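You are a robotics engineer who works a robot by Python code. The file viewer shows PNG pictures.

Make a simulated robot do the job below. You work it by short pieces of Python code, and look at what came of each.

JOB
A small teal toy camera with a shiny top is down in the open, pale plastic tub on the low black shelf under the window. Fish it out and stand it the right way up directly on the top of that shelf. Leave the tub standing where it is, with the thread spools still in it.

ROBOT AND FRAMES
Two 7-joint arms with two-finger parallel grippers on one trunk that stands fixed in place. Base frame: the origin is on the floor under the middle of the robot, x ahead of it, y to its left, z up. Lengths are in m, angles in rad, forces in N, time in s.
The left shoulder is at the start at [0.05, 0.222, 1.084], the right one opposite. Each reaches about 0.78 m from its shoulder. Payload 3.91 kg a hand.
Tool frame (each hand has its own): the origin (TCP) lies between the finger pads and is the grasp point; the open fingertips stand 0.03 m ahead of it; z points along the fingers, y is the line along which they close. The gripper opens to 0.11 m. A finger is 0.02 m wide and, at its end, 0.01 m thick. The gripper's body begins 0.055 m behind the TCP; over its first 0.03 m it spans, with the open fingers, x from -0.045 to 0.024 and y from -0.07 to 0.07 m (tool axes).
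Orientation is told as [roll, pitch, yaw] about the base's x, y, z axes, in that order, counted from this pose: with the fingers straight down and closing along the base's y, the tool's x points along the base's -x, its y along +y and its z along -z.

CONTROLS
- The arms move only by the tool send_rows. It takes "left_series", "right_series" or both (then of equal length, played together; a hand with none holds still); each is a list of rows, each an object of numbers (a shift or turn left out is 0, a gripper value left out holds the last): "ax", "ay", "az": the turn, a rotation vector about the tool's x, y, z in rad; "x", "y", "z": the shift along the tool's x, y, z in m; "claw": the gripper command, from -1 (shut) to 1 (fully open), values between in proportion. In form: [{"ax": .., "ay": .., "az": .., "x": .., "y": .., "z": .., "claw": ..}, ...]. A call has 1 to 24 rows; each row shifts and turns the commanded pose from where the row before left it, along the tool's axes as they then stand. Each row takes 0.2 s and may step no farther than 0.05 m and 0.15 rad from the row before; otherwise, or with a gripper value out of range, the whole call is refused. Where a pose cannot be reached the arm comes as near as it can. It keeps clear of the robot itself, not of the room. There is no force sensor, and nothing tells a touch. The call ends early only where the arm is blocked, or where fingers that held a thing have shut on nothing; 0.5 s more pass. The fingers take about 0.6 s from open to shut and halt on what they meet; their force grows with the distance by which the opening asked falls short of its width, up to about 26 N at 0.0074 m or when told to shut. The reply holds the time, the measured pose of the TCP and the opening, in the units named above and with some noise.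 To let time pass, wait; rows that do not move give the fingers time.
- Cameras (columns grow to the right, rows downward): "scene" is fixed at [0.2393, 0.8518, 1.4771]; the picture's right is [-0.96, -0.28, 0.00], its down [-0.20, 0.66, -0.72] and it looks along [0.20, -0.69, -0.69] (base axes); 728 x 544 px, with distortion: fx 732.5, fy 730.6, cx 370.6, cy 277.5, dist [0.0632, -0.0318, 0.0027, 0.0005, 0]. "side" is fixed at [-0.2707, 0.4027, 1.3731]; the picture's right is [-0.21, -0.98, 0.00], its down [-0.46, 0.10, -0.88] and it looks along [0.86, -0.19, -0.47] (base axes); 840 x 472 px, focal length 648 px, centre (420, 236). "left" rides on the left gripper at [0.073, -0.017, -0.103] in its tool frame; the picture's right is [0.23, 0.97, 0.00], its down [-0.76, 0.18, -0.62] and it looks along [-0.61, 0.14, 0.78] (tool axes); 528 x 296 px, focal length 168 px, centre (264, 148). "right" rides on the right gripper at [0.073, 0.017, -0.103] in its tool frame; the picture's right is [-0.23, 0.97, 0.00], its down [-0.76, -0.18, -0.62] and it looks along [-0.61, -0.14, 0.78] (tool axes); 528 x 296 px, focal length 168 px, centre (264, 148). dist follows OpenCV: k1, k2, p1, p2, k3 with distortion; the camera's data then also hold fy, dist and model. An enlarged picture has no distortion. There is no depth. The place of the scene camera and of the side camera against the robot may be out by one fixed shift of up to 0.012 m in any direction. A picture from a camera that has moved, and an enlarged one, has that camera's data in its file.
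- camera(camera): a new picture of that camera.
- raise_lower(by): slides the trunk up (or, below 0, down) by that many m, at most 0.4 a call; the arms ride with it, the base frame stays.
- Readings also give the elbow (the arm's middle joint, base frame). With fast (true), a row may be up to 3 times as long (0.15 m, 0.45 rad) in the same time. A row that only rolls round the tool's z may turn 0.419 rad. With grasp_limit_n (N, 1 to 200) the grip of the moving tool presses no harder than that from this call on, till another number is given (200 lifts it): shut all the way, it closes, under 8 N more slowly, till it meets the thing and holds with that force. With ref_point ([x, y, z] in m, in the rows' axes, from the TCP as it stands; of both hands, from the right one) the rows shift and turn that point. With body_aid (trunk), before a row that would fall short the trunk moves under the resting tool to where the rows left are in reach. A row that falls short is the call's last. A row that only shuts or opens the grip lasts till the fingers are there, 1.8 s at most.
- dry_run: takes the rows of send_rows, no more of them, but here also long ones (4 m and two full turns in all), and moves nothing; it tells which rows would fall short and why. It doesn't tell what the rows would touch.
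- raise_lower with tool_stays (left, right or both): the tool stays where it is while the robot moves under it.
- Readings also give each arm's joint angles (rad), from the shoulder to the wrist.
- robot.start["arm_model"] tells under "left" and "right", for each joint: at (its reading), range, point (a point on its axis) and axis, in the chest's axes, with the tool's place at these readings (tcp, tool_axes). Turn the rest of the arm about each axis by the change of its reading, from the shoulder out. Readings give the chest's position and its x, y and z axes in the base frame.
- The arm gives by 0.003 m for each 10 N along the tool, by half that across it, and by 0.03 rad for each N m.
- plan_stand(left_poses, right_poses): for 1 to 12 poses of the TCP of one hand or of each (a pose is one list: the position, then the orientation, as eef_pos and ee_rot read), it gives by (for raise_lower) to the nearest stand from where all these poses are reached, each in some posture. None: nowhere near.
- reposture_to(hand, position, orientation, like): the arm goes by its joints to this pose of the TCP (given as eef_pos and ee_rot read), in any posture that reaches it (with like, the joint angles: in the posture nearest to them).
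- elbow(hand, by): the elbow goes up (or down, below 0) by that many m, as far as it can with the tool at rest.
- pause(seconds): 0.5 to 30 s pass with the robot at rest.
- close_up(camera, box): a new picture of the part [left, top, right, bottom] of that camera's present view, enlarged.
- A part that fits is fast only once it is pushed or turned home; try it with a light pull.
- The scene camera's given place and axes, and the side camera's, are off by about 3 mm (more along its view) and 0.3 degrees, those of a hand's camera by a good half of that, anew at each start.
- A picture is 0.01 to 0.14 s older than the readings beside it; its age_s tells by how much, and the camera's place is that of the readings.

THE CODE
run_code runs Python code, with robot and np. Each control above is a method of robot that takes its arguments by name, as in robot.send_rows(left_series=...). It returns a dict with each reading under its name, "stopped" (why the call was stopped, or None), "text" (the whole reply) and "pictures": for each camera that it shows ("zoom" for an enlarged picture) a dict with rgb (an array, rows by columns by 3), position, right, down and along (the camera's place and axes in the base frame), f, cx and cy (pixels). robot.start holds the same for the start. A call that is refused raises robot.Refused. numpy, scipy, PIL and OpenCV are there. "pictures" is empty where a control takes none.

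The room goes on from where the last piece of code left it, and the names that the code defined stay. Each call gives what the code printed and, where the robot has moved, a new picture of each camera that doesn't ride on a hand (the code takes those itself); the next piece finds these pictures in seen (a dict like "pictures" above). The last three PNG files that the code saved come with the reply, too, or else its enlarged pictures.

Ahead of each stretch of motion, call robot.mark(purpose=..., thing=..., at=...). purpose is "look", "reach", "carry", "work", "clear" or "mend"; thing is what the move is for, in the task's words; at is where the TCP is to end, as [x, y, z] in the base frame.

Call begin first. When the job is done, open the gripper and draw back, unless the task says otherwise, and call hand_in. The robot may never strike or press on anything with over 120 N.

Request:
begin()

```text
The code runs in /workdir/runs/start0.
clock: 0.0
left_eef_pos: [0.317, 0.479, 1.1668]
left_ee_rot: [0.001, 0.001, 0.0]
left_grip_width: 0.1102
left_joint angles: [2.037, -0.068, 1.157, 1.48, 1.1, 2.011, 1.524]
left_elbow: [0.3139, 0.2226, 1.2261]
right_eef_pos: [0.3395, 0.0372, 1.1662]
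right_ee_rot: [0.0, 0.0, 0.001]
right_grip_width: 0.11
right_joint angles: [2.08, 0.066, -1.241, 1.396, -1.093, 1.974, -1.627]
right_elbow: [0.3073, -0.2216, 1.2357]
trunk travel left (down, up): [-0.326, 0.157]
chest position: [-0.0002, 0.001, 1.0826]
chest axes: [[1.0, 0.0004, 0.0], [-0.0004, 1.0, 0.0], [0.0, 0.0, 1.0]]
at 0 s; pictures: scene, side
```

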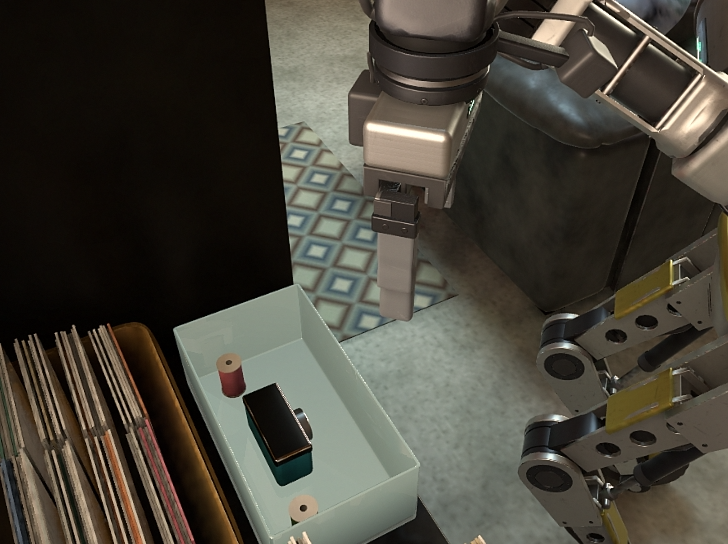

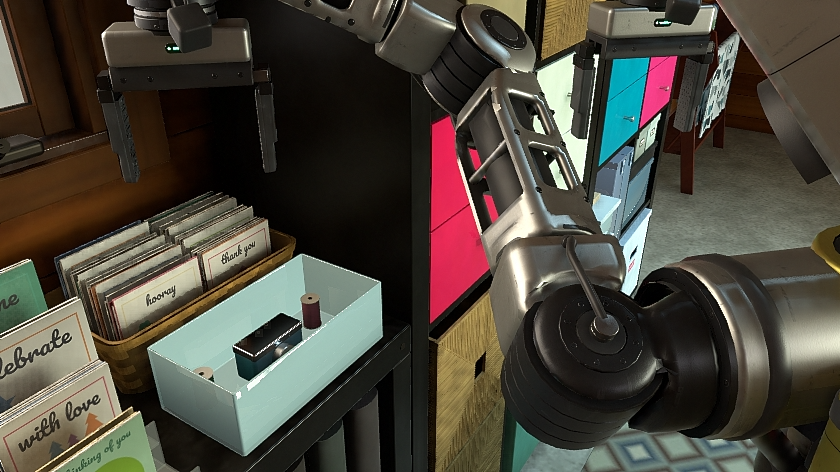

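```python
import numpy as np
from PIL import Image
print(robot.start.keys())
print(robot.start['text'])
print(robot.start['arm_model'])
for k,v in robot.start['pictures'].items():
    print(k,{a:b for a,b in v.items() if a!='rgb'})
z1=robot.close_up(camera='scene',box=[150,270,450,544])
z2=robot.close_up(camera='side',box=[130,230,430,472])
l=robot.camera(camera='left')
for z in (z1,z2,l):
    for k,v in z['pictures'].items():
        print(k,v['rgb'].shape,{a:b for a,b in v.items() if a!='rgb'})
Image.fromarray(z1['pictures']['zoom']['rgb']).save('a.png')
Image.fromarray(z2['pictures']['zoom']['rgb']).save('b.png')
Image.fromarray(l['pictures']['left']['rgb']).resize((1056,592)).save('c.png')
```

```text
dict_keys(['stopped', 'text', 'clock', 'left_eef_pos', 'left_ee_rot', 'left_grip_width', 'left_joint angles', 'left_elbow', 'right_eef_pos', 'right_ee_rot', 'right_grip_width', 'right_joint angles', 'right_elbow', 'trunk travel left (down, up)', 'chest position', 'chest axes', 'pictures', 'arm_model'])
clock: 0.0
left_eef_pos: [0.317, 0.479, 1.1668]
left_ee_rot: [0.001, 0.001, 0.0]
left_grip_width: 0.1102
left_joint angles: [2.037, -0.068, 1.157, 1.48, 1.1, 2.011, 1.524]
left_elbow: [0.3139, 0.2226, 1.2261]
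right_eef_pos: [0.3395, 0.0372, 1.1662]
right_ee_rot: [0.0, 0.0, 0.001]
right_grip_width: 0.11
right_joint angles: [2.08, 0.066, -1.241, 1.396, -1.093, 1.974, -1.627]
right_elbow: [0.3073, -0.2216, 1.2357]
trunk travel left (down, up): [-0.326, 0.157]
chest position: [-0.0002, 0.001, 1.0826]
chest axes: [[1.0, 0.0004, 0.0], [-0.0004, 1.0, 0.0], [0.0, 0.0, 1.0]]
{'left': {'at': [2.03715, -0.06789, 1.15715, 1.48004, 1.09938, 2.00992, 1.5228], 'range': [[-1.15192, 2.96706], [-0.40143, 2.56563], [-2.56563, 2.56563], [0.03491, 2.51327], [-2.86234, 2.86234], [-2.00713, 2.00713], [-3.00197, 3.00197]], 'point': [[0.05, 0.1578, 0.0], [0.05, 0.2222, 0.0], [0.1296, 0.2162, 0.04], [0.3127, 0.2203, 0.1412], [0.3266, 0.3006, 0.1887], [0.3181, 0.4776, 0.2721], [0.3181, 0.4776, 0.2171]], 'axis': [[0.0, -1.0, 0.0], [-0.4496, 0.0, 0.8932], [-0.8912, 0.0678, -0.4486], [-0.436, -0.401, 0.8057], [0.0439, -0.9037, -0.426], [-0.9988, -0.0481, -0.0009], [-0.0008, -0.001, 1.0]], 'slides': [False, False, False, False, False, False, False], 'tcp': [0.3182, 0.4777, 0.0821], 'tool_axes': [[-1.0, -0.0001, -0.0008], [-0.0001, 1.0, 0.001], [0.0008, 0.001, -1.0]]}, 'right': {'at': [2.07991, 0.06615, -1.24075, 1.39539, -1.0917, 1.97432, -1.62595], 'range': [[-1.15192, 2.96706], [-0.40143, 2.56563], [-2.56563, 2.56563], [0.03491, 2.51327], [-2.86234, 2.86234], [-2.00713, 2.00713], [-3.00197, 3.00197]], 'point': [[0.05, -0.1578, 0.0], [0.05, -0.2222, 0.0], [0.1278, -0.2281, 0.0434], [0.3072, -0.223, 0.151], [0.3294, -0.143, 0.1957], [0.3392, 0.0368, 0.2728], [0.3392, 0.0368, 0.2178]], 'axis': [[0.0, -1.0, 0.0], [0.4874, 0.0, -0.8732], [0.8713, -0.0661, 0.4863], [-0.4797, -0.3234, 0.8156], [0.0502, 0.9179, 0.3935], [-0.9985, 0.0548, -0.0005], [0.0005, 0.0009, -1.0]], 'slides': [False, False, False, False, False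, False, False], 'tcp': [0.3393, 0.0369, 0.0828], 'tool_axes': [[-1.0, -0.0003, -0.0005], [-0.0003, 1.0, 0.0009], [0.0005, 0.0009, -1.0]]}}
scene {'position': array([0.2393, 0.8518, 1.4771]), 'right': array([-0.9592, -0.2826,  0.    ]), 'down': array([-0.1955,  0.6635, -0.7222]), 'along': array([ 0.2041, -0.6928, -0.6917]), 'f': 732.5, 'cx': 370.6, 'cy': 277.5, 'fy': 730.6, 'dist': array([ 0.0632, -0.0318,  0.0027,  0.0005,  0.    ]), 'model': 'radial', 'age_s': 0.042}
right {'position': array([0.2666, 0.0543, 1.2691]), 'right': array([0.2264, 0.974 , 0.    ]), 'down': array([ 0.7613, -0.177 ,  0.6237]), 'along': array([ 0.6075, -0.1412, -0.7817]), 'f': 168.0, 'cx': 264.0, 'cy': 148.0, 'age_s': 0.022}
left {'position': array([0.2458, 0.4611, 1.2703]), 'right': array([-0.2284,  0.9735, -0.    ]), 'down': array([0.7609, 0.1786, 0.6238]), 'along': array([ 0.6073,  0.1426, -0.7816]), 'f': 168.0, 'cx': 264.0, 'cy': 148.0, 'age_s': 0.035}
side {'position': array([-0.2707,  0.4027,  1.3731]), 'right': array([-0.2101, -0.9777,  0.    ]), 'down': array([-0.4595,  0.0988, -0.8827]), 'along': array([ 0.863 , -0.1855, -0.47  ]), 'f': 648.4, 'cx': 420.0, 'cy': 236.0, 'age_s': 0.037}
zoom (543, 728, 3) {'position': array([0.2393, 0.8518, 1.4771]), 'right': array([-0.9592, -0.2826,  0.    ]), 'down': array([-0.1955,  0.6635, -0.7222]), 'along': array([ 0.2041, -0.6928, -0.6917]), 'f': 1462.4, 'cx': 503.8, 'cy': 15.2, 'age_s': 0.042}
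zoom (472, 840, 3) {'position': array([-0.2707,  0.4027,  1.3731]), 'right': array([-0.2101, -0.9777,  0.    ]), 'down': array([-0.4595,  0.0988, -0.8827]), 'along': array([ 0.863 , -0.1855, -0.47  ]), 'f': 1264.7, 'cx': 693.1, 'cy': 11.7, 'age_s': 0.037}
left (296, 528, 3) {'position': array([0.2458, 0.4611, 1.2703]), 'right': array([-0.2284,  0.9735, -0.    ]), 'down': array([0.7609, 0.1786, 0.6238]), 'along': array([ 0.6073,  0.1426, -0.7816]), 'f': 168.0, 'cx': 264.0, 'cy': 148.0, 'age_s': 0.035}
at 0 s; pictures: a.png, b.png, c.png
```

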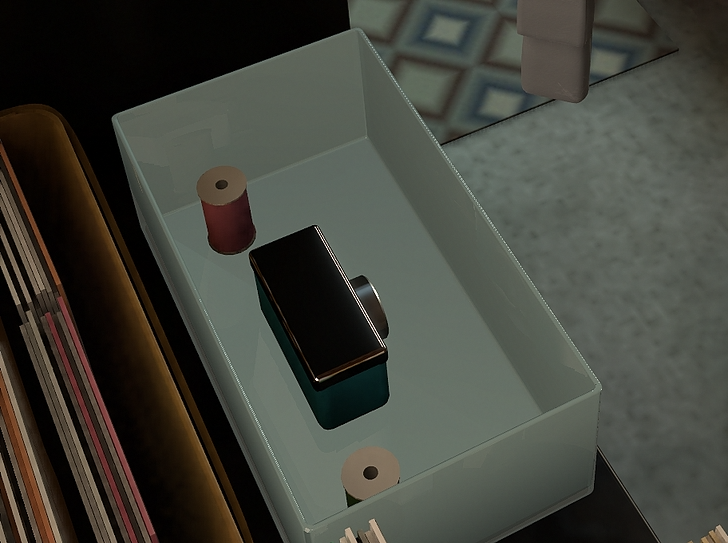

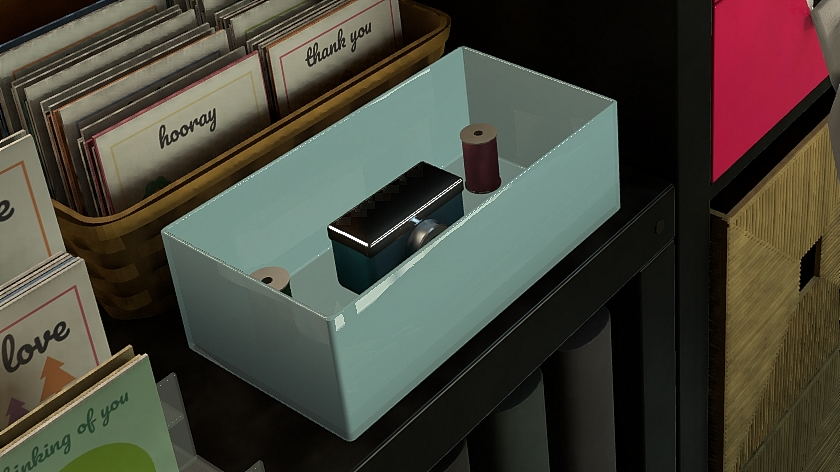

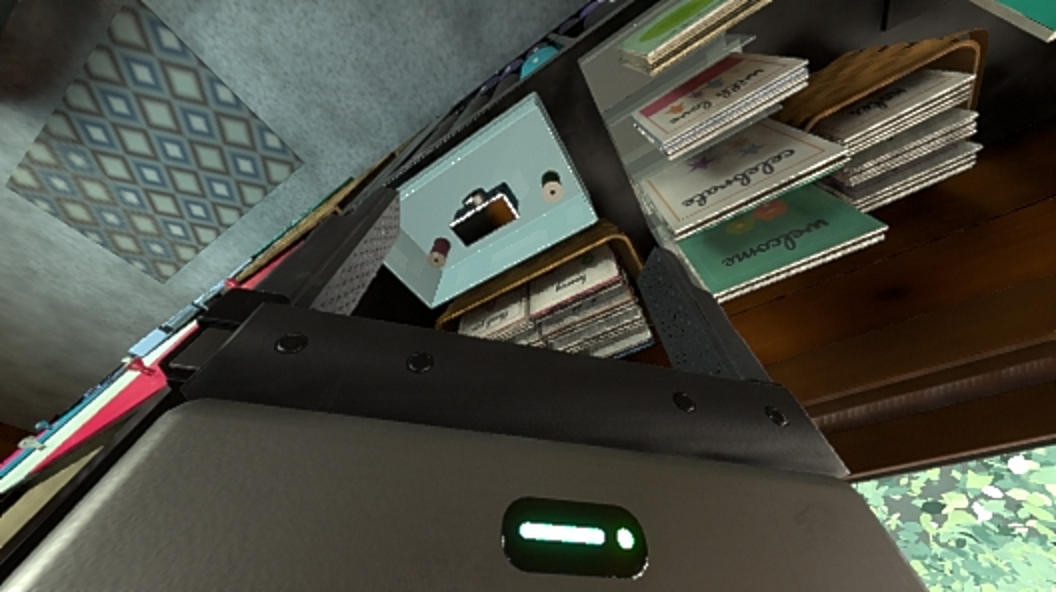

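```python
P={}
P['sz']=z1['pictures']['zoom'];P['dz']=z2['pictures']['zoom'];P['left0']=l['pictures']['left']
P['scene']=robot.start['pictures']['scene'];P['side']=robot.start['pictures']['side']
def gam(rgb,g=0.55): return (255*(rgb/255.)**g).astype(np.uint8)
z3=robot.close_up(camera='left',box=[170,0,390,170]);P['lz']=z3['pictures']['zoom']
z4=robot.close_up(camera='left',box=[300,0,528,170]);P['lz2']=z4['pictures']['zoom']
r=robot.camera(camera='right');P['right0']=r['pictures']['right']
for k in ('lz','lz2'): print(P[k]['rgb'].shape,{a:b for a,b in P[k].items() if a!='rgb'})
Image.fromarray(gam(P['lz']['rgb'],.7)).resize((1056,592),Image.LANCZOS).save('a.png')
Image.fromarray(gam(P['lz2']['rgb'],.7)).resize((1056,592),Image.LANCZOS).save('b.png')
Image.fromarray(gam(P['right0']['rgb'],.7)).resize((1056,592),Image.LANCZOS).save('c.png')
```

```text
(296, 528, 3) {'position': array([0.2458, 0.4611, 1.2703]), 'right': array([-0.2284,  0.9735, -0.    ]), 'down': array([0.7609, 0.1786, 0.6238]), 'along': array([ 0.6073,  0.1426, -0.7816]), 'f': 292.5, 'cx': 236.1, 'cy': 257.7, 'age_s': 0.035}
(296, 528, 3) {'position': array([0.2458, 0.4611, 1.2703]), 'right': array([-0.2284,  0.9735, -0.    ]), 'down': array([0.7609, 0.1786, 0.6238]), 'along': array([ 0.6073,  0.1426, -0.7816]), 'f': 292.5, 'cx': 68.3, 'cy': 257.7, 'age_s': 0.035}
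at 0 s; pictures: a.png, b.png, c.png
```

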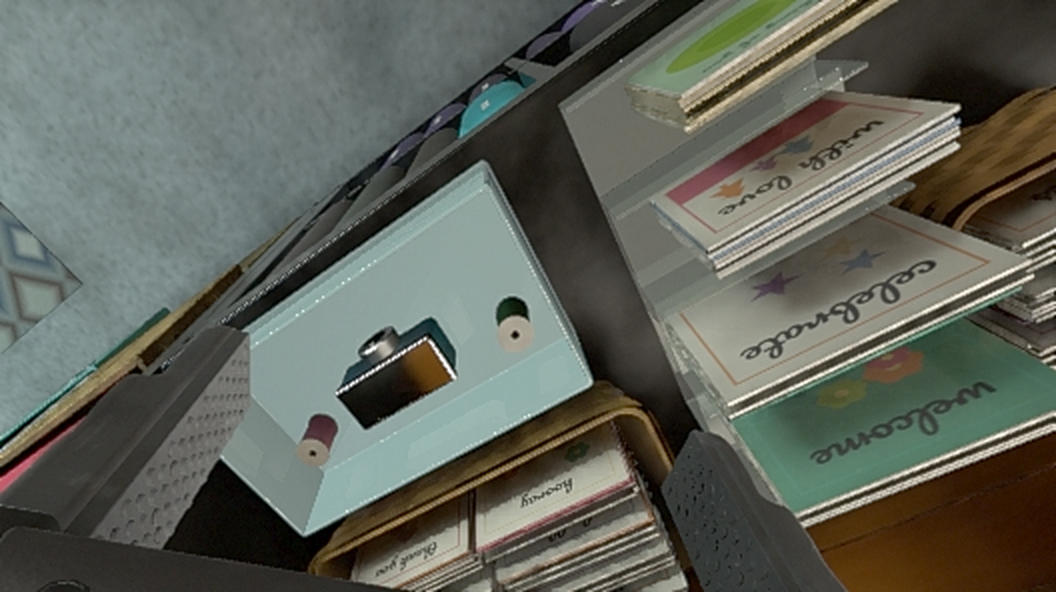

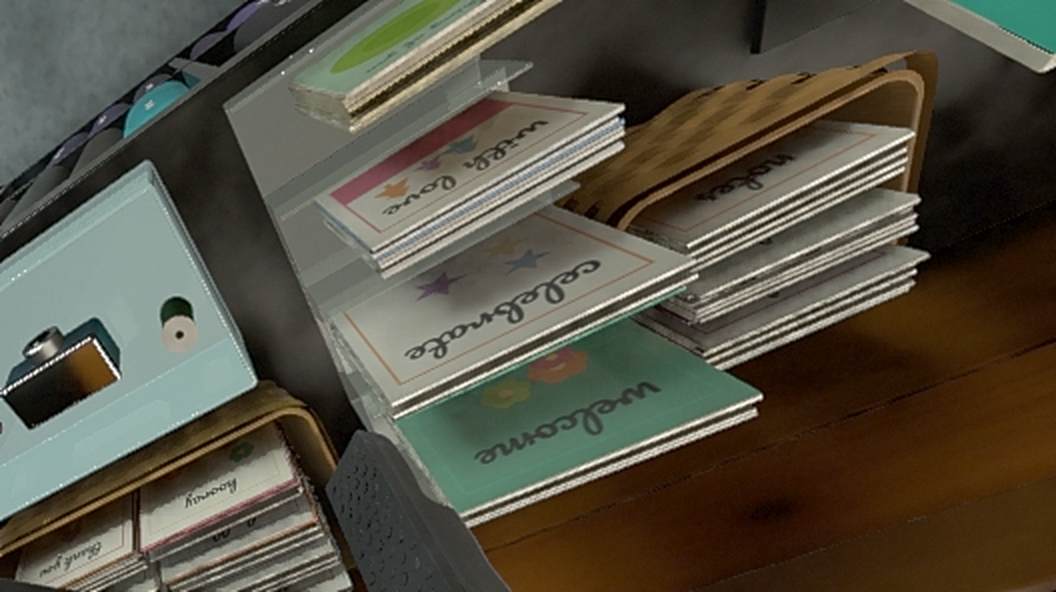

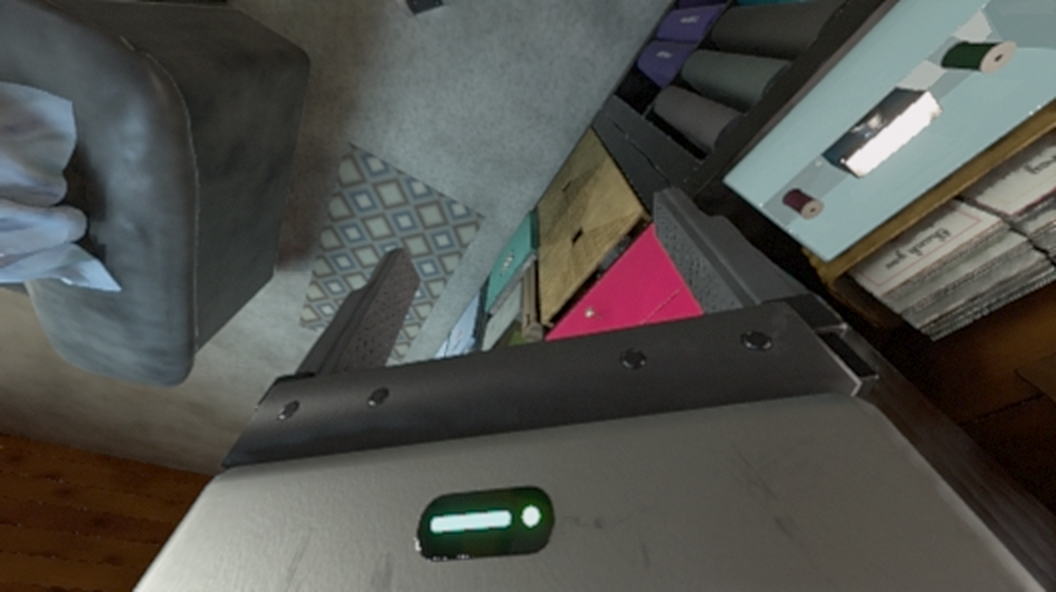

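```python
import cv2
np.set_printoptions(precision=4,suppress=True)
def ray(p,u,v):
    fy=p.get('fy',p['f'])
    if 'dist' in p:
        K=np.array([[p['f'],0,p['cx']],[0,fy,p['cy']],[0,0,1]])
        x,y=cv2.undistortPoints(np.array([[[u,v]]],float),K,np.array(p['dist']))[0,0]
    else:
        x,y=(u-p['cx'])/p['f'],(v-p['cy'])/fy
    d=p['along']+x*p['right']+y*p['down']
    return np.array(p['position']),d/np.linalg.norm(d)
def tri(*obs):
    A=np.zeros((3,3));b=np.zeros(3);R=[]
    for k,u,v in obs:
        o,d=ray(P[k],u,v);M=np.eye(3)-np.outer(d,d);A+=M;b+=M@o;R.append((o,M))
    X=np.linalg.solve(A,b)
    return X,np.array([np.linalg.norm(M@(X-o)) for o,M in R])
def onz(k,u,v,z):
    o,d=ray(P[k],u,v);return o+d*(z-o[2])/d[2]
def proj(p,X):
    X=np.atleast_2d(X)-p['position']
    c=np.stack([X@p['right'],X@p['down'],X@p['along']],1)
    K=np.array([[p['f'],0,p['cx']],[0,p.get('fy',p['f']),p['cy']],[0,0,1]])
    if 'dist' in p:
        return cv2.projectPoints(c,np.zeros(3),np.zeros(3),K,np.array(p['dist']))[0][:,0]
    return np.stack([c[:,0]/c[:,2]*K[0,0]+K[0,2],c[:,1]/c[:,2]*K[1,1]+K[1,2]],1)
pts={'A':[('sz',112,118),('dz',463,46),('lz',152,268.5)],
'B':[('sz',359,29),('dz',617,100),('right0',362,90.5)],
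'C':[('sz',600,388),('dz',331,320),('lz',243,80)],
'D':[('sz',305,528),('dz',162,231),('lz',296.5,192)],
'Cb':[('sz',592,493),('dz',351,441)],
'c1':[('sz',250,252),('dz',423,161),('lz',182,214.5)],
'c2':[('sz',317,225),('dz',463,179),('lz',168,196.5)],
'c3':[('sz',386,350),('dz',369,248),('lz',214,167.5)],
'c4':[('sz',316,384),('dz',328,226),('lz',229,188)],
'red':[('sz',221,185),('dz',478,132),('lz',156.5,226.5)],
'green':[('sz',371,473),('dz',268,279),('lz',257.5,167.5)],
}
for k,o in pts.items():
    print(k,*tri(*o),'| fixed only',*tri(*o[:2]))
```

```text
A [0.5954 0.3977 0.8903] [0.003  0.0013 0.0022] | fixed only [0.5942 0.3991 0.8907] [0.0019 0.0019]
B [0.4896 0.2774 0.8684] [0.0084 0.0267 0.0333] | fixed only [0.4904 0.296  0.891 ] [0.0025 0.0025]
C [0.297  0.4843 0.8898] [0.0049 0.0033 0.007 ] | fixed only [0.301  0.4869 0.8893] [0.0009 0.0009]
D [0.4059 0.5889 0.8888] [0.0011 0.002  0.0023] | fixed only [0.4043 0.5902 0.8907] [0.0001 0.0001]
Cb [0.3007 0.4881 0.7958] [0.0016 0.0016] | fixed only [0.3007 0.4881 0.7958] [0.0016 0.0016]
c1 [0.5036 0.4333 0.8504] [0.0026 0.0019 0.0029] | fixed only [0.5025 0.4354 0.8516] [0.0015 0.0015]
c2 [0.476  0.4071 0.8505] [0.0021 0.0012 0.0019] | fixed only [0.4752 0.4084 0.8511] [0.0013 0.0013]
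c3 [0.4141 0.47   0.8486] [0.0019 0.0019 0.0029] | fixed only [0.4129 0.472  0.8501] [0.0008 0.0008]
c4 [0.4407 0.4979 0.8497] [0.0027 0.0019 0.0023] | fixed only [0.4397 0.4994 0.851 ] [0.0019 0.0019]
red [0.5392 0.3928 0.8467] [0.0025 0.0015 0.0023] | fixed only [0.5384 0.3944 0.8474] [0.0016 0.0016]
green [0.4    0.5332 0.8448] [0.0028 0.0019 0.003 ] | fixed only [0.3981 0.535  0.8469] [0.0014 0.0014]
at 0 s; pictures: none, as the robot has not moved
```

```python
U=np.array([-0.705,0.709,0]);U/=np.linalg.norm(U);V=np.array([U[1],-U[0],0]);O=np.array([0.301,0.487,0])
def uv(X): X=np.array(X)-O; return np.array([X@U,X@V,X[2]])
def w(u,v,z): return O+u*U+v*V+np.array([0,0,z])
def ortho(k,z,ur=(-0.35,0.75),vr=(-0.15,0.45),s=1000,g=.6):
    us=np.arange(ur[1],ur[0],-1/s);vs=np.arange(vr[1],vr[0],-1/s)
    uu,vv=np.meshgrid(us,vs)
    X=O+uu[...,None]*U+vv[...,None]*V+np.array([0,0,z])
    q=proj(P[k],X.reshape(-1,3)).reshape(uu.shape+(2,)).astype(np.float32)
    q[((X-P[k]['position'])@P[k]['along'])<0.01]=-10
    im=cv2.remap(gam(P[k]['rgb'],g),q[...,0],q[...,1],cv2.INTER_CUBIC)
    for u in np.arange(np.ceil(ur[0]*10)/10,ur[1],.1):
        x=int((ur[1]-u)*s);cv2.line(im,(x,0),(x,im.shape[0]),(255,255,0),1);cv2.putText(im,'%.1f'%u,(x+2,12),0,.45,(255,255,0))
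    for v in np.arange(np.ceil(vr[0]*10)/10,vr[1],.1):
        y=int((vr[1]-v)*s);cv2.line(im,(0,y),(im.shape[1],y),(255,255,0),1);cv2.putText(im,'%.1f'%v,(2,y-2),0,.45,(255,255,0))
    return im
Image.fromarray(ortho('left0',.795)).save('a.png')
z=robot.close_up(camera='side',box=[0,250,300,472]);P['dz2']=z['pictures']['zoom']
Image.fromarray(gam(P['dz2']['rgb'])).save('b.png')
z=robot.close_up(camera='left',box=[250,0,370,130]);P['lz3']=z['pictures']['zoom']
Image.fromarray(gam(P['lz3']['rgb'],.7)).resize((1056,592),Image.LANCZOS).save('c.png')
for k,o in pts.items(): print(k,uv(tri(*o[:2])[0]))
```

```text
A [-0.2691  0.1459  0.8907]
B [-0.269  -0.0004  0.891 ]
C [-0.     -0.      0.8893]
D [0.0004 0.146  0.8907]
Cb [0.001  0.0006 0.7958]
c1 [-0.1787  0.1065  0.8516]
c2 [-0.1786  0.0681  0.8511]
c3 [-0.0896  0.0687  0.8501]
c4 [-0.089   0.1071  0.851 ]
red [-0.233   0.103   0.8474]
green [-0.0345  0.1027  0.8469]
at 0 s; pictures: a.png, b.png, c.png
```

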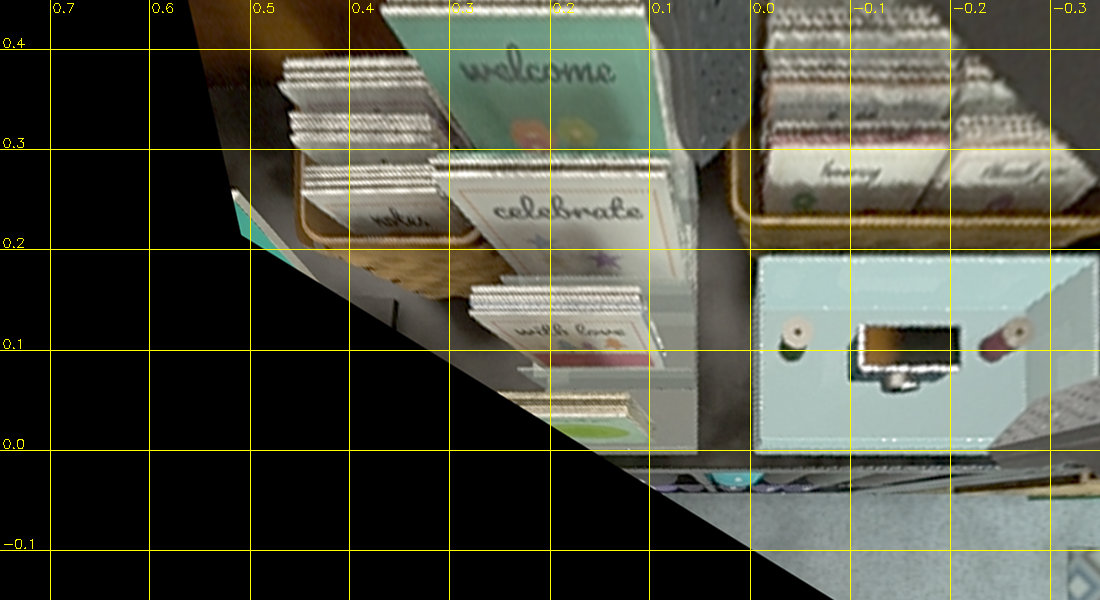

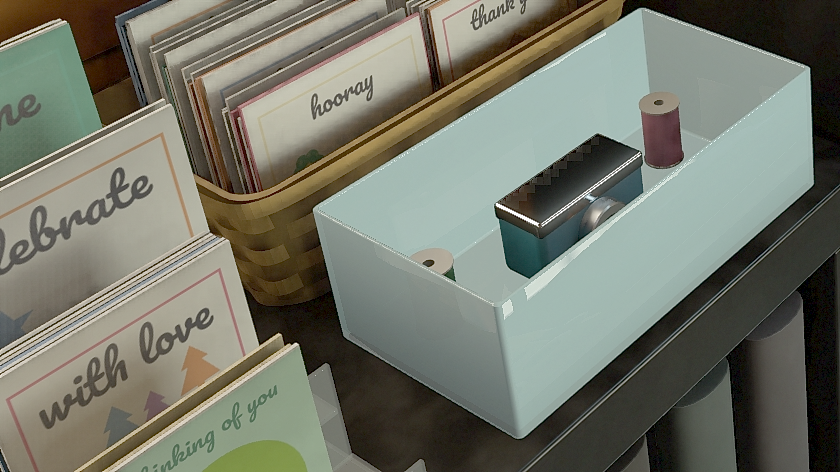

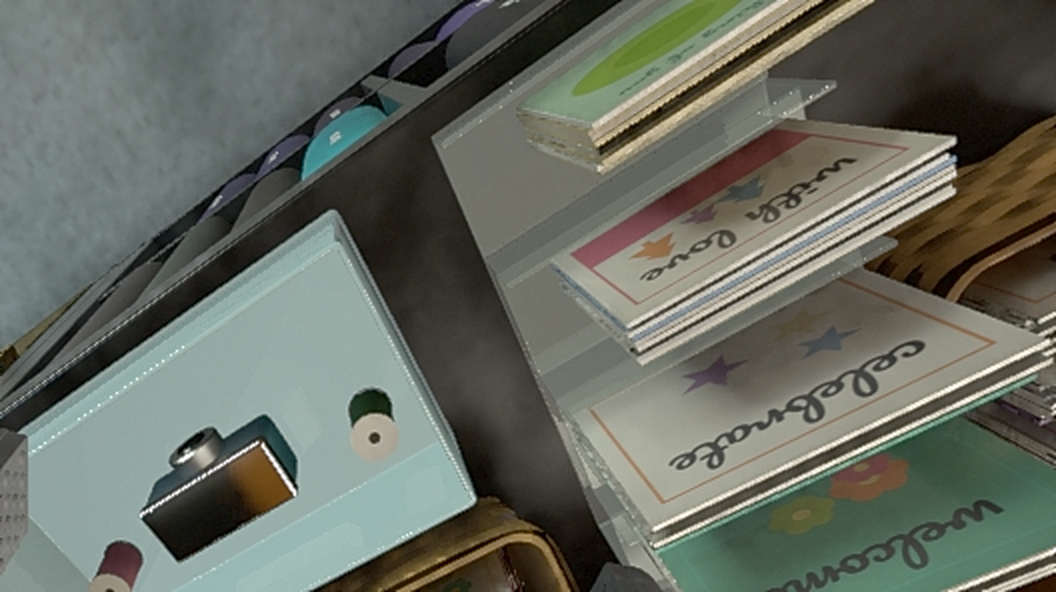

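```python
z=robot.close_up(camera='left',box=[370,0,528,80]);P['lz4']=z['pictures']['zoom']
Image.fromarray(gam(P['lz4']['rgb'],.6)).resize((1056,592),Image.LANCZOS).save('a.png')
z=robot.close_up(camera='scene',box=[220,370,340,500]);P['sz2']=z['pictures']['zoom']
Image.fromarray(gam(P['sz2']['rgb'],.6)).save('b.png')
z=robot.close_up(camera='side',box=[200,295,340,390]);P['dz3']=z['pictures']['zoom']
Image.fromarray(gam(P['dz3']['rgb'],.6)).save('c.png')
```

```text
at 0 s; pictures: a.png, b.png, c.png
```

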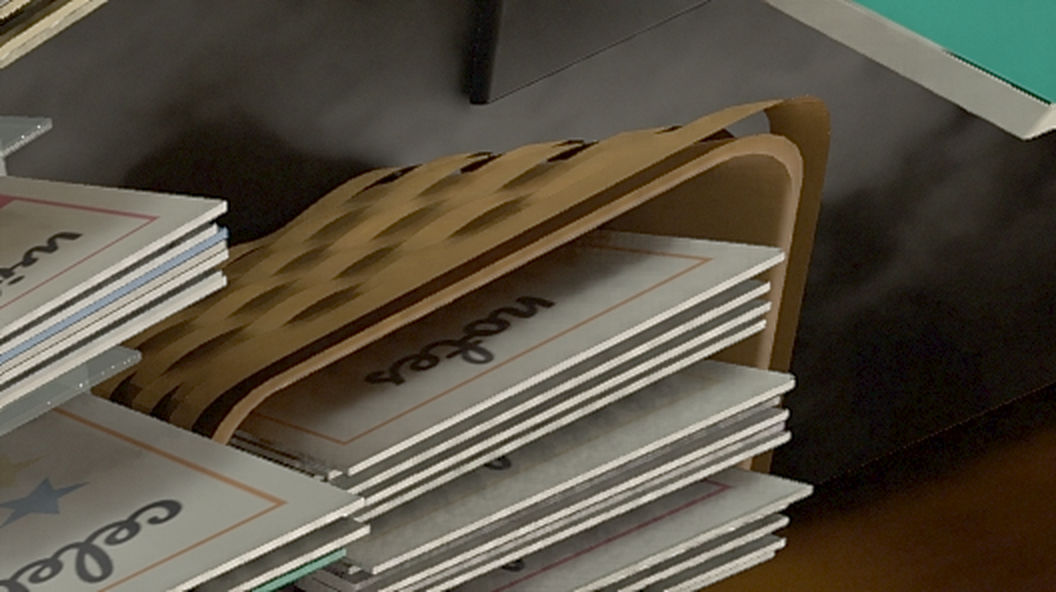

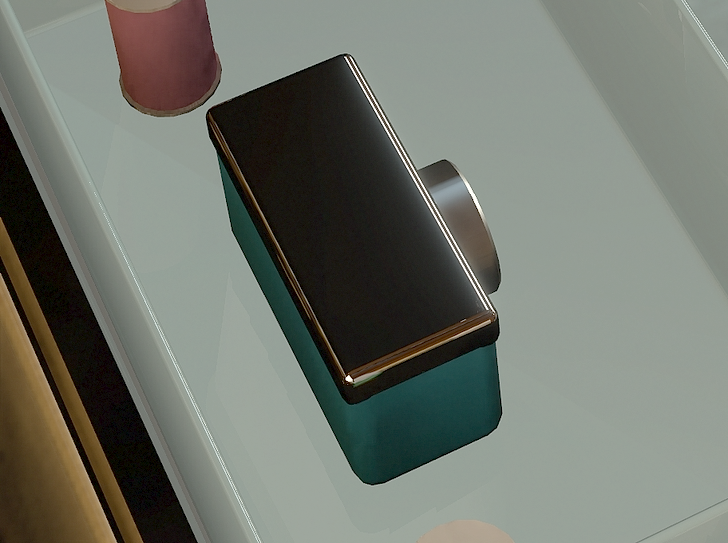

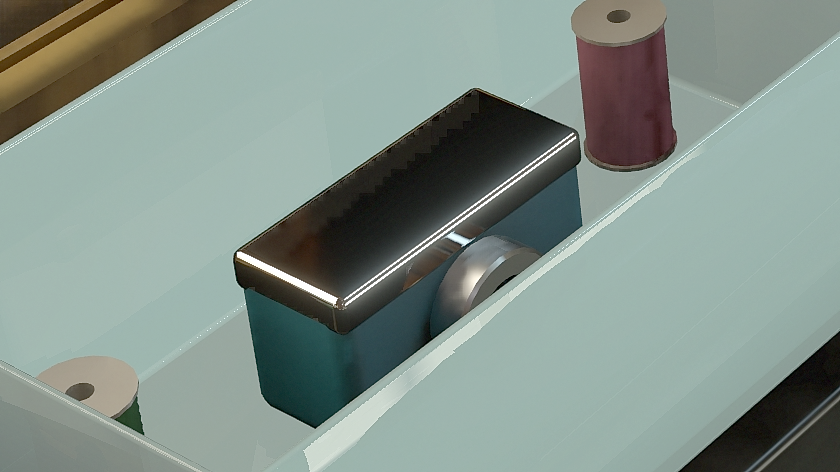

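```python
q={'think':[('dz2',298,343),('lz3',295,63.5)],'love':[('dz2',228,238),('lz3',314,163.5)],'celeb':[('dz2',172,103),('lz3',326,265)],'welc':[('dz2',62,22),('lz',399,257)]}
Z={}
for k,o in q.items():
    X,e=tri(*o);print(k,uv(X),e);Z[k]=X[2]
print('love far',uv(onz('lz3',478,68,Z['love'])))
print('celeb far',uv(onz('lz2',348,129,Z['celeb'])))
print('welc far',uv(onz('lz2',381,198,Z['welc'])))
print('rack front corner',uv(onz('lz3',216,69,.795)),uv(onz('lz3',216,69,.82)))
for z in (.84,.86,.88,.9): print('divider',z,uv(onz('lz3',417.5,42,z)),uv(onz('dz2',328,362,z)))
print('bookend',uv(onz('lz4',236,51,.795)),uv(onz('lz4',245,51,.795)),uv(onz('lz4',237,0,.795)))
for z in (.9,.95,1.0,1.05): print('book corner',z,uv(onz('lz4',514,69,z)),uv(onz('lz4',384,0,z)))
print('basket base',uv(onz('lz4',115,125,.795)))
print('shelf edge',uv(onz('dz2',520,470,.795)),uv(onz('dz2',838,195,.795)),uv(onz('lz3',152,92,.795)))
# toy
t={'c1':[('sz2',207,108),('dz3',476,87)],'c2':[('sz2',348,53),('dz3',579,131)],'c3':[('sz2',496,315),('dz3',340,306)],'c4':[('sz2',346,383),('dz3',234,253)],'b4':[('sz2',368,487),('dz3',263,401)]}
for k,o in t.items():
    X,e=tri(*o);print(k,X,uv(X),e)
print('lens',uv(onz('sz2',448,159,.822)),uv(onz('sz2',498,288,.822)))
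Image.fromarray(ortho('lz4',.795,ur=(0.1,0.6),vr=(0,0.4),s=2000)).save('a.png')
```

```text
think [0.0958 0.0104 0.9354] [0.0028 0.0028]
love [0.0823 0.0746 0.9569] [0.0026 0.0026]
celeb [0.0595 0.1389 0.9962] [0.0029 0.0029]
welc [0.0691 0.2043 1.0251] [0.0035 0.0035]
love far [0.1928 0.0711 0.9569]
celeb far [0.1938 0.1347 0.9962]
welc far [0.2004 0.2005 1.0251]
rack front corner [ 0.0542 -0.0018  0.795 ] [ 0.0524 -0.0047  0.82  ]
divider 0.84 [0.2127 0.0694 0.84  ] [0.0441 0.0913 0.84  ]
divider 0.86 [0.2037 0.0635 0.86  ] [0.0553 0.0704 0.86  ]
divider 0.88 [0.1948 0.0576 0.88  ] [0.0665 0.0495 0.88  ]
divider 0.9 [0.1859 0.0517 0.9   ] [0.0778 0.0287 0.9   ]
bookend [0.3531 0.1502 0.795 ] [0.3582 0.1534 0.795 ] [0.3528 0.1201 0.795 ]
book corner 0.9 [0.4043 0.1899 0.9   ] [0.3414 0.1191 0.9   ]
book corner 0.95 [0.3525 0.1565 0.95  ] [0.2981 0.0953 0.95  ]
book corner 1.0 [0.3007 0.1231 1.    ] [0.2547 0.0714 1.    ]
book corner 1.05 [0.2489 0.0897 1.05  ] [0.2114 0.0476 1.05  ]
basket base [0.2813 0.1544 0.795 ]
shelf edge [ 0.0143 -0.0147  0.795 ] [-0.2725 -0.0196  0.795 ] [-0.012  -0.0192  0.795 ]
c1 [0.5028 0.4354 0.852 ] [-0.1789  0.1067  0.852 ] [0.001 0.001]
c2 [0.4757 0.4084 0.8514] [-0.1789  0.0685  0.8514] [0.0014 0.0014]
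c3 [0.4127 0.4718 0.851 ] [-0.0895  0.0685  0.851 ] [0.0008 0.0008]
c4 [0.44   0.4992 0.8515] [-0.0894  0.1072  0.8515] [0.0011 0.0011]
b4 [0.4393 0.4978 0.8028] [-0.0899  0.1057  0.8028] [0.0007 0.0007]
lens [-0.1555  0.0529  0.822 ] [-0.1136  0.0582  0.822 ]
at 0 s; pictures: a.png
```

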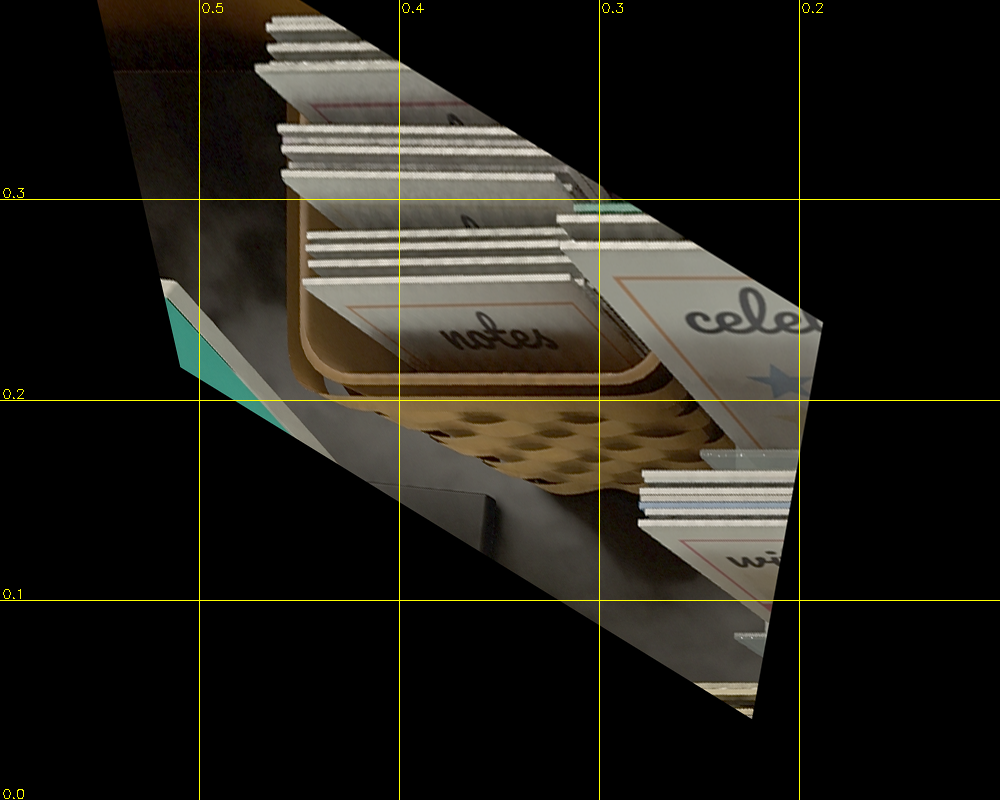

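```python
from scipy.spatial.transform import Rotation as Rot
R0=np.diag([-1.,1,-1])
def RM(rpy): return Rot.from_euler('xyz',rpy).as_matrix()@R0
def rows_from(p,R,poses,claws=None):
    rows=[]
    for i,(q,Q) in enumerate(poses):
        d=R.T@(np.array(q)-p);a=Rot.from_matrix(R.T@Q).as_rotvec()
        r=dict(x=float(d[0]),y=float(d[1]),z=float(d[2]),ax=float(a[0]),ay=float(a[1]),az=float(a[2]))
        if claws is not None and claws[i] is not None: r['claw']=float(claws[i])
        rows.append(r);p,R=np.array(q),Q
    return rows
YAW=np.arctan2(V[1],V[0]);print(YAW)
G=np.array([0.4578,0.4537,0.838])
print(robot.plan_stand(left_poses=[[*G,0,0,YAW],[*w(.28,.05,.835),0,0,YAW],[*w(.28,.05,.835),0,0,YAW-np.pi/2],[*w(.12,.03,1.08),0,0,YAW]])['text'])
cp=np.array(robot.start['left_eef_pos']);cR=RM(robot.start['left_ee_rot'])
C=np.array([G[0],G[1],1.15]);H=np.array([G[0],G[1],0.94]);S=cp.copy()
bez=lambda t:(1-t)**2*S+2*t*(1-t)*C+t*t*H
ss=lambda t:t*t*(3-2*t)
n=8
poses=[(bez(.36*ss(i/n)),RM([0,0,YAW*ss(i/n)])) for i in range(1,n+1)]
rows=rows_from(cp,cR,poses)
full=poses+[(H,RM([0,0,YAW])),(G,RM([0,0,YAW])),(G+[0,0,.18],RM([0,0,YAW])),(w(.12,.03,1.08),RM([0,0,YAW])),(w(.28,.05,1.05),RM([0,0,YAW])),(w(.28,.05,.835),RM([0,0,YAW])),(w(.28,.05,.835),RM([0,0,YAW-np.pi/2]))]
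print(robot.dry_run(left_series=rows_from(cp,cR,full))['text'])
print(max(abs(r['az']) for r in rows))
```

```text
0.7825693166292996
by: 0.0
every row is in reach
0.14367483547491056
at 0 s; pictures: scene, side
```

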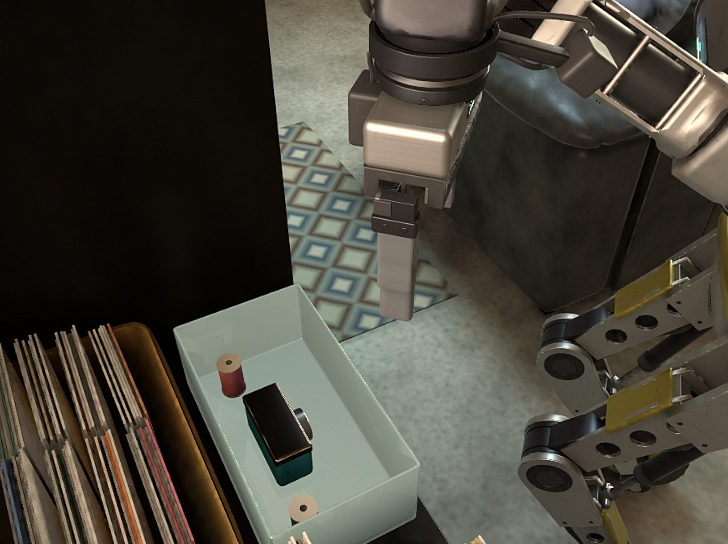

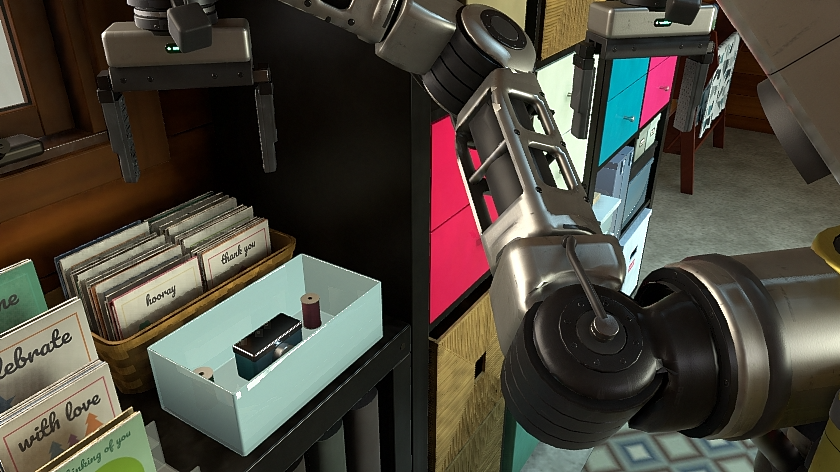

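```python
robot.mark(purpose='reach',thing='teal toy camera',at=G.tolist())
res=robot.send_rows(left_series=rows);print(res['text']);cp,cR=poses[-1];print(cp)
P['left1']=robot.camera(camera='left')['pictures']['left']
Image.fromarray(gam(P['left1']['rgb'],.7)).resize((1056,592),Image.LANCZOS).save('a.png')
P['l1z']=robot.close_up(camera='left',box=[300,0,528,150])['pictures']['zoom']
Image.fromarray(gam(P['l1z']['rgb'],.7)).resize((1056,592),Image.LANCZOS).save('b.png')
Image.fromarray(ortho('left1',.795)).save('c.png')
```

```text
clock: 2.1
left_eef_pos: [0.4013, 0.4611, 1.1276]
left_ee_rot: [0.001, -0.004, 0.784]
left_grip_width: 0.1102
left_joint angles: [2.103, -0.14, 1.489, 1.335, 1.082, 1.822, 2.642]
left_elbow: [0.3067, 0.1997, 1.2358]
right_eef_pos: [0.3395, 0.037, 1.1663]
right_ee_rot: [0.0, 0.0, 0.001]
right_grip_width: 0.11
right_joint angles: [2.08, 0.065, -1.241, 1.393, -1.091, 1.976, -1.627]
right_elbow: [0.3073, -0.2216, 1.2357]
left joints allow a turn about the tool's z of: [6.283, -0.349]
trunk travel left (down, up): [-0.326, 0.157]
chest position: [-0.0002, 0.0009, 1.0822]
chest axes: [[1.0, 0.0, 0.0], [0.0, 1.0, 0.0001], [0.0, -0.0001, 1.0]]
[0.4001 0.4641 1.1297]
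at 2 s; pictures: scene, side, a.png, b.png, c.png
```

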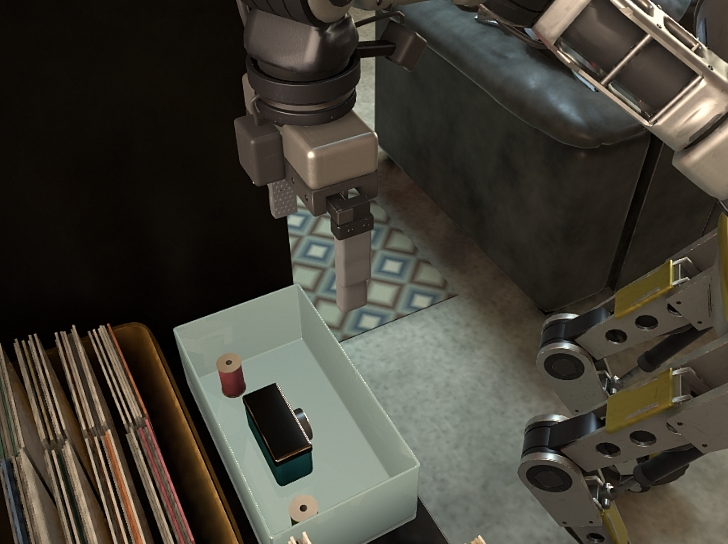

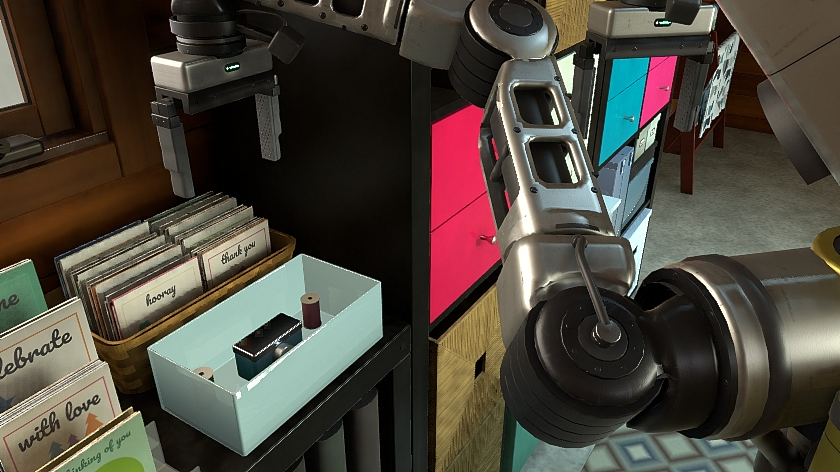

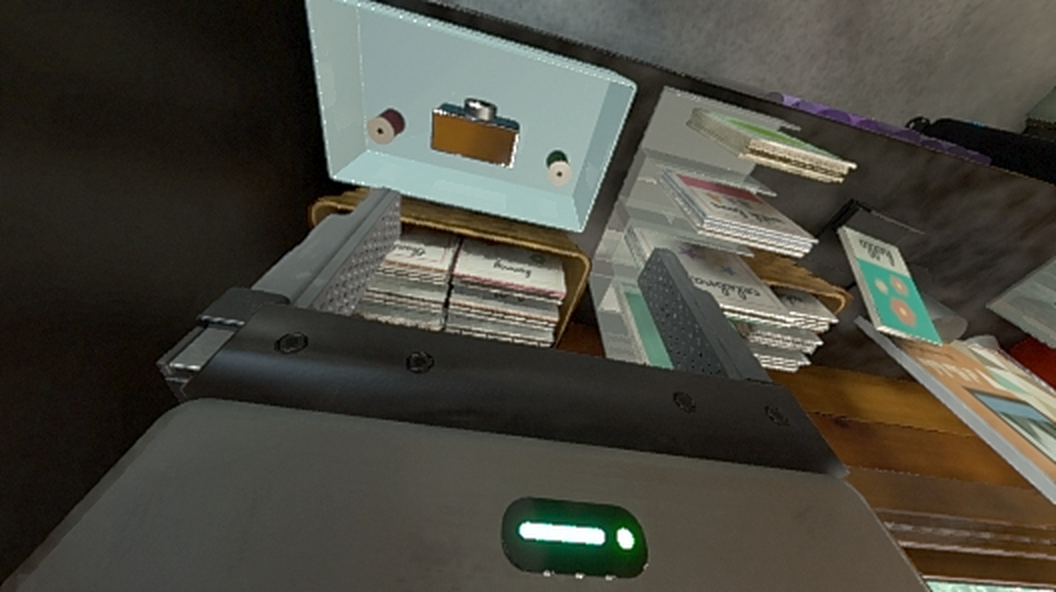

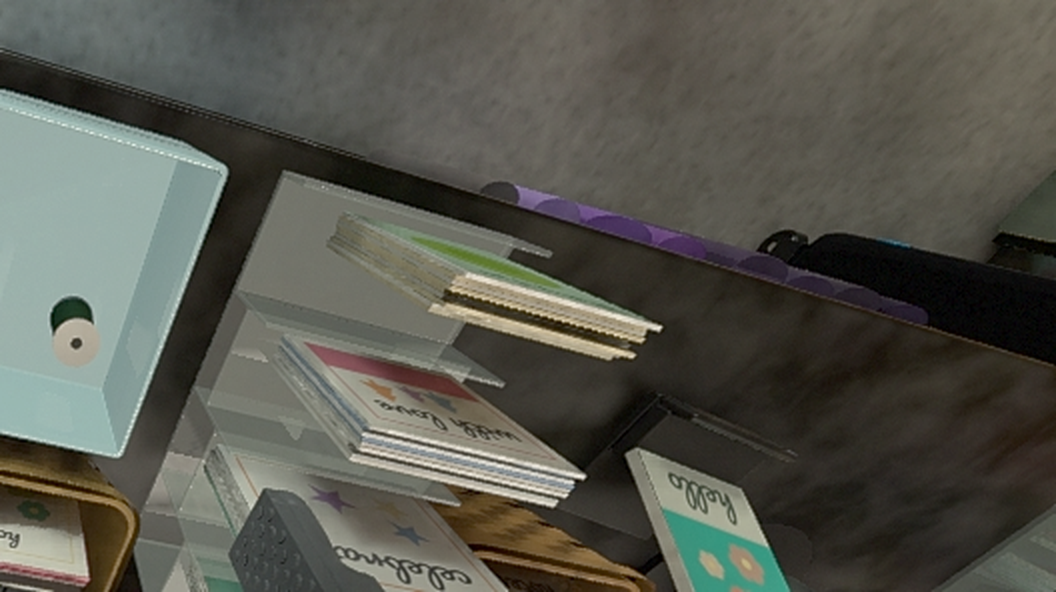

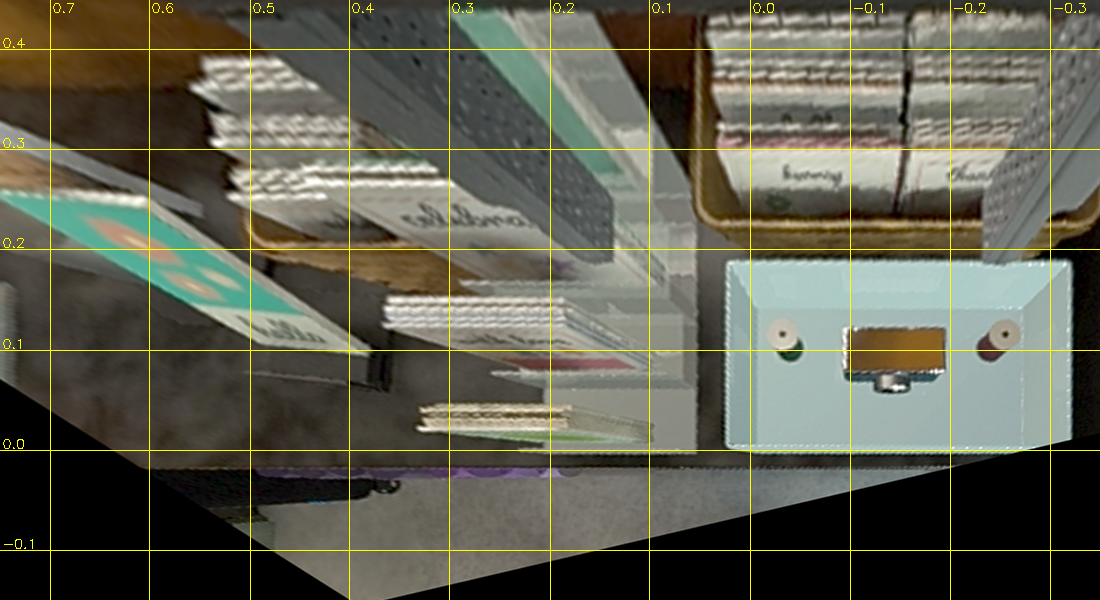

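```python
P['l1t']=robot.close_up(camera='left',box=[195,40,285,92])['pictures']['zoom']
im=cv2.resize(gam(P['l1t']['rgb'],.7),(1056,592),interpolation=cv2.INTER_CUBIC)
toy=np.array([tri(*t[k])[0] for k in ('c1','c2','c3','c4')])
for x,y in proj(P['l1t'],toy): cv2.circle(im,(int(2*x),int(2*y)),4,(255,0,0),1)
Image.fromarray(im).save('a.png')
P['l1e']=robot.close_up(camera='left',box=[350,55,490,185])['pictures']['zoom']
Image.fromarray(gam(P['l1e']['rgb'],.6)).resize((1056,592),Image.LANCZOS).save('b.png')
P['sg']=robot.close_up(camera='side',box=[110,0,340,210])['pictures']['zoom']
im=gam(P['sg']['rgb'],.6).copy()
mp=np.array(res['left_eef_pos']);mR=RM(res['left_ee_rot'])
for a in [(sx*.01,sy*y,.03) for sx in(-1,1) for sy in (-1,1) for y in (.055,.065)]+[(.024,sy*.07,z) for sy in (-1,1) for z in (-.055,-.085,-.115)]:
    x,y=proj(P['sg'],mp+mR@a)[0];cv2.circle(im,(int(round(x)),int(round(y))),2,(255,0,0),-1)
Image.fromarray(im).resize((1260,708),Image.LANCZOS).save('c.png')
```

```text
at 2 s; pictures: a.png, b.png, c.png
```

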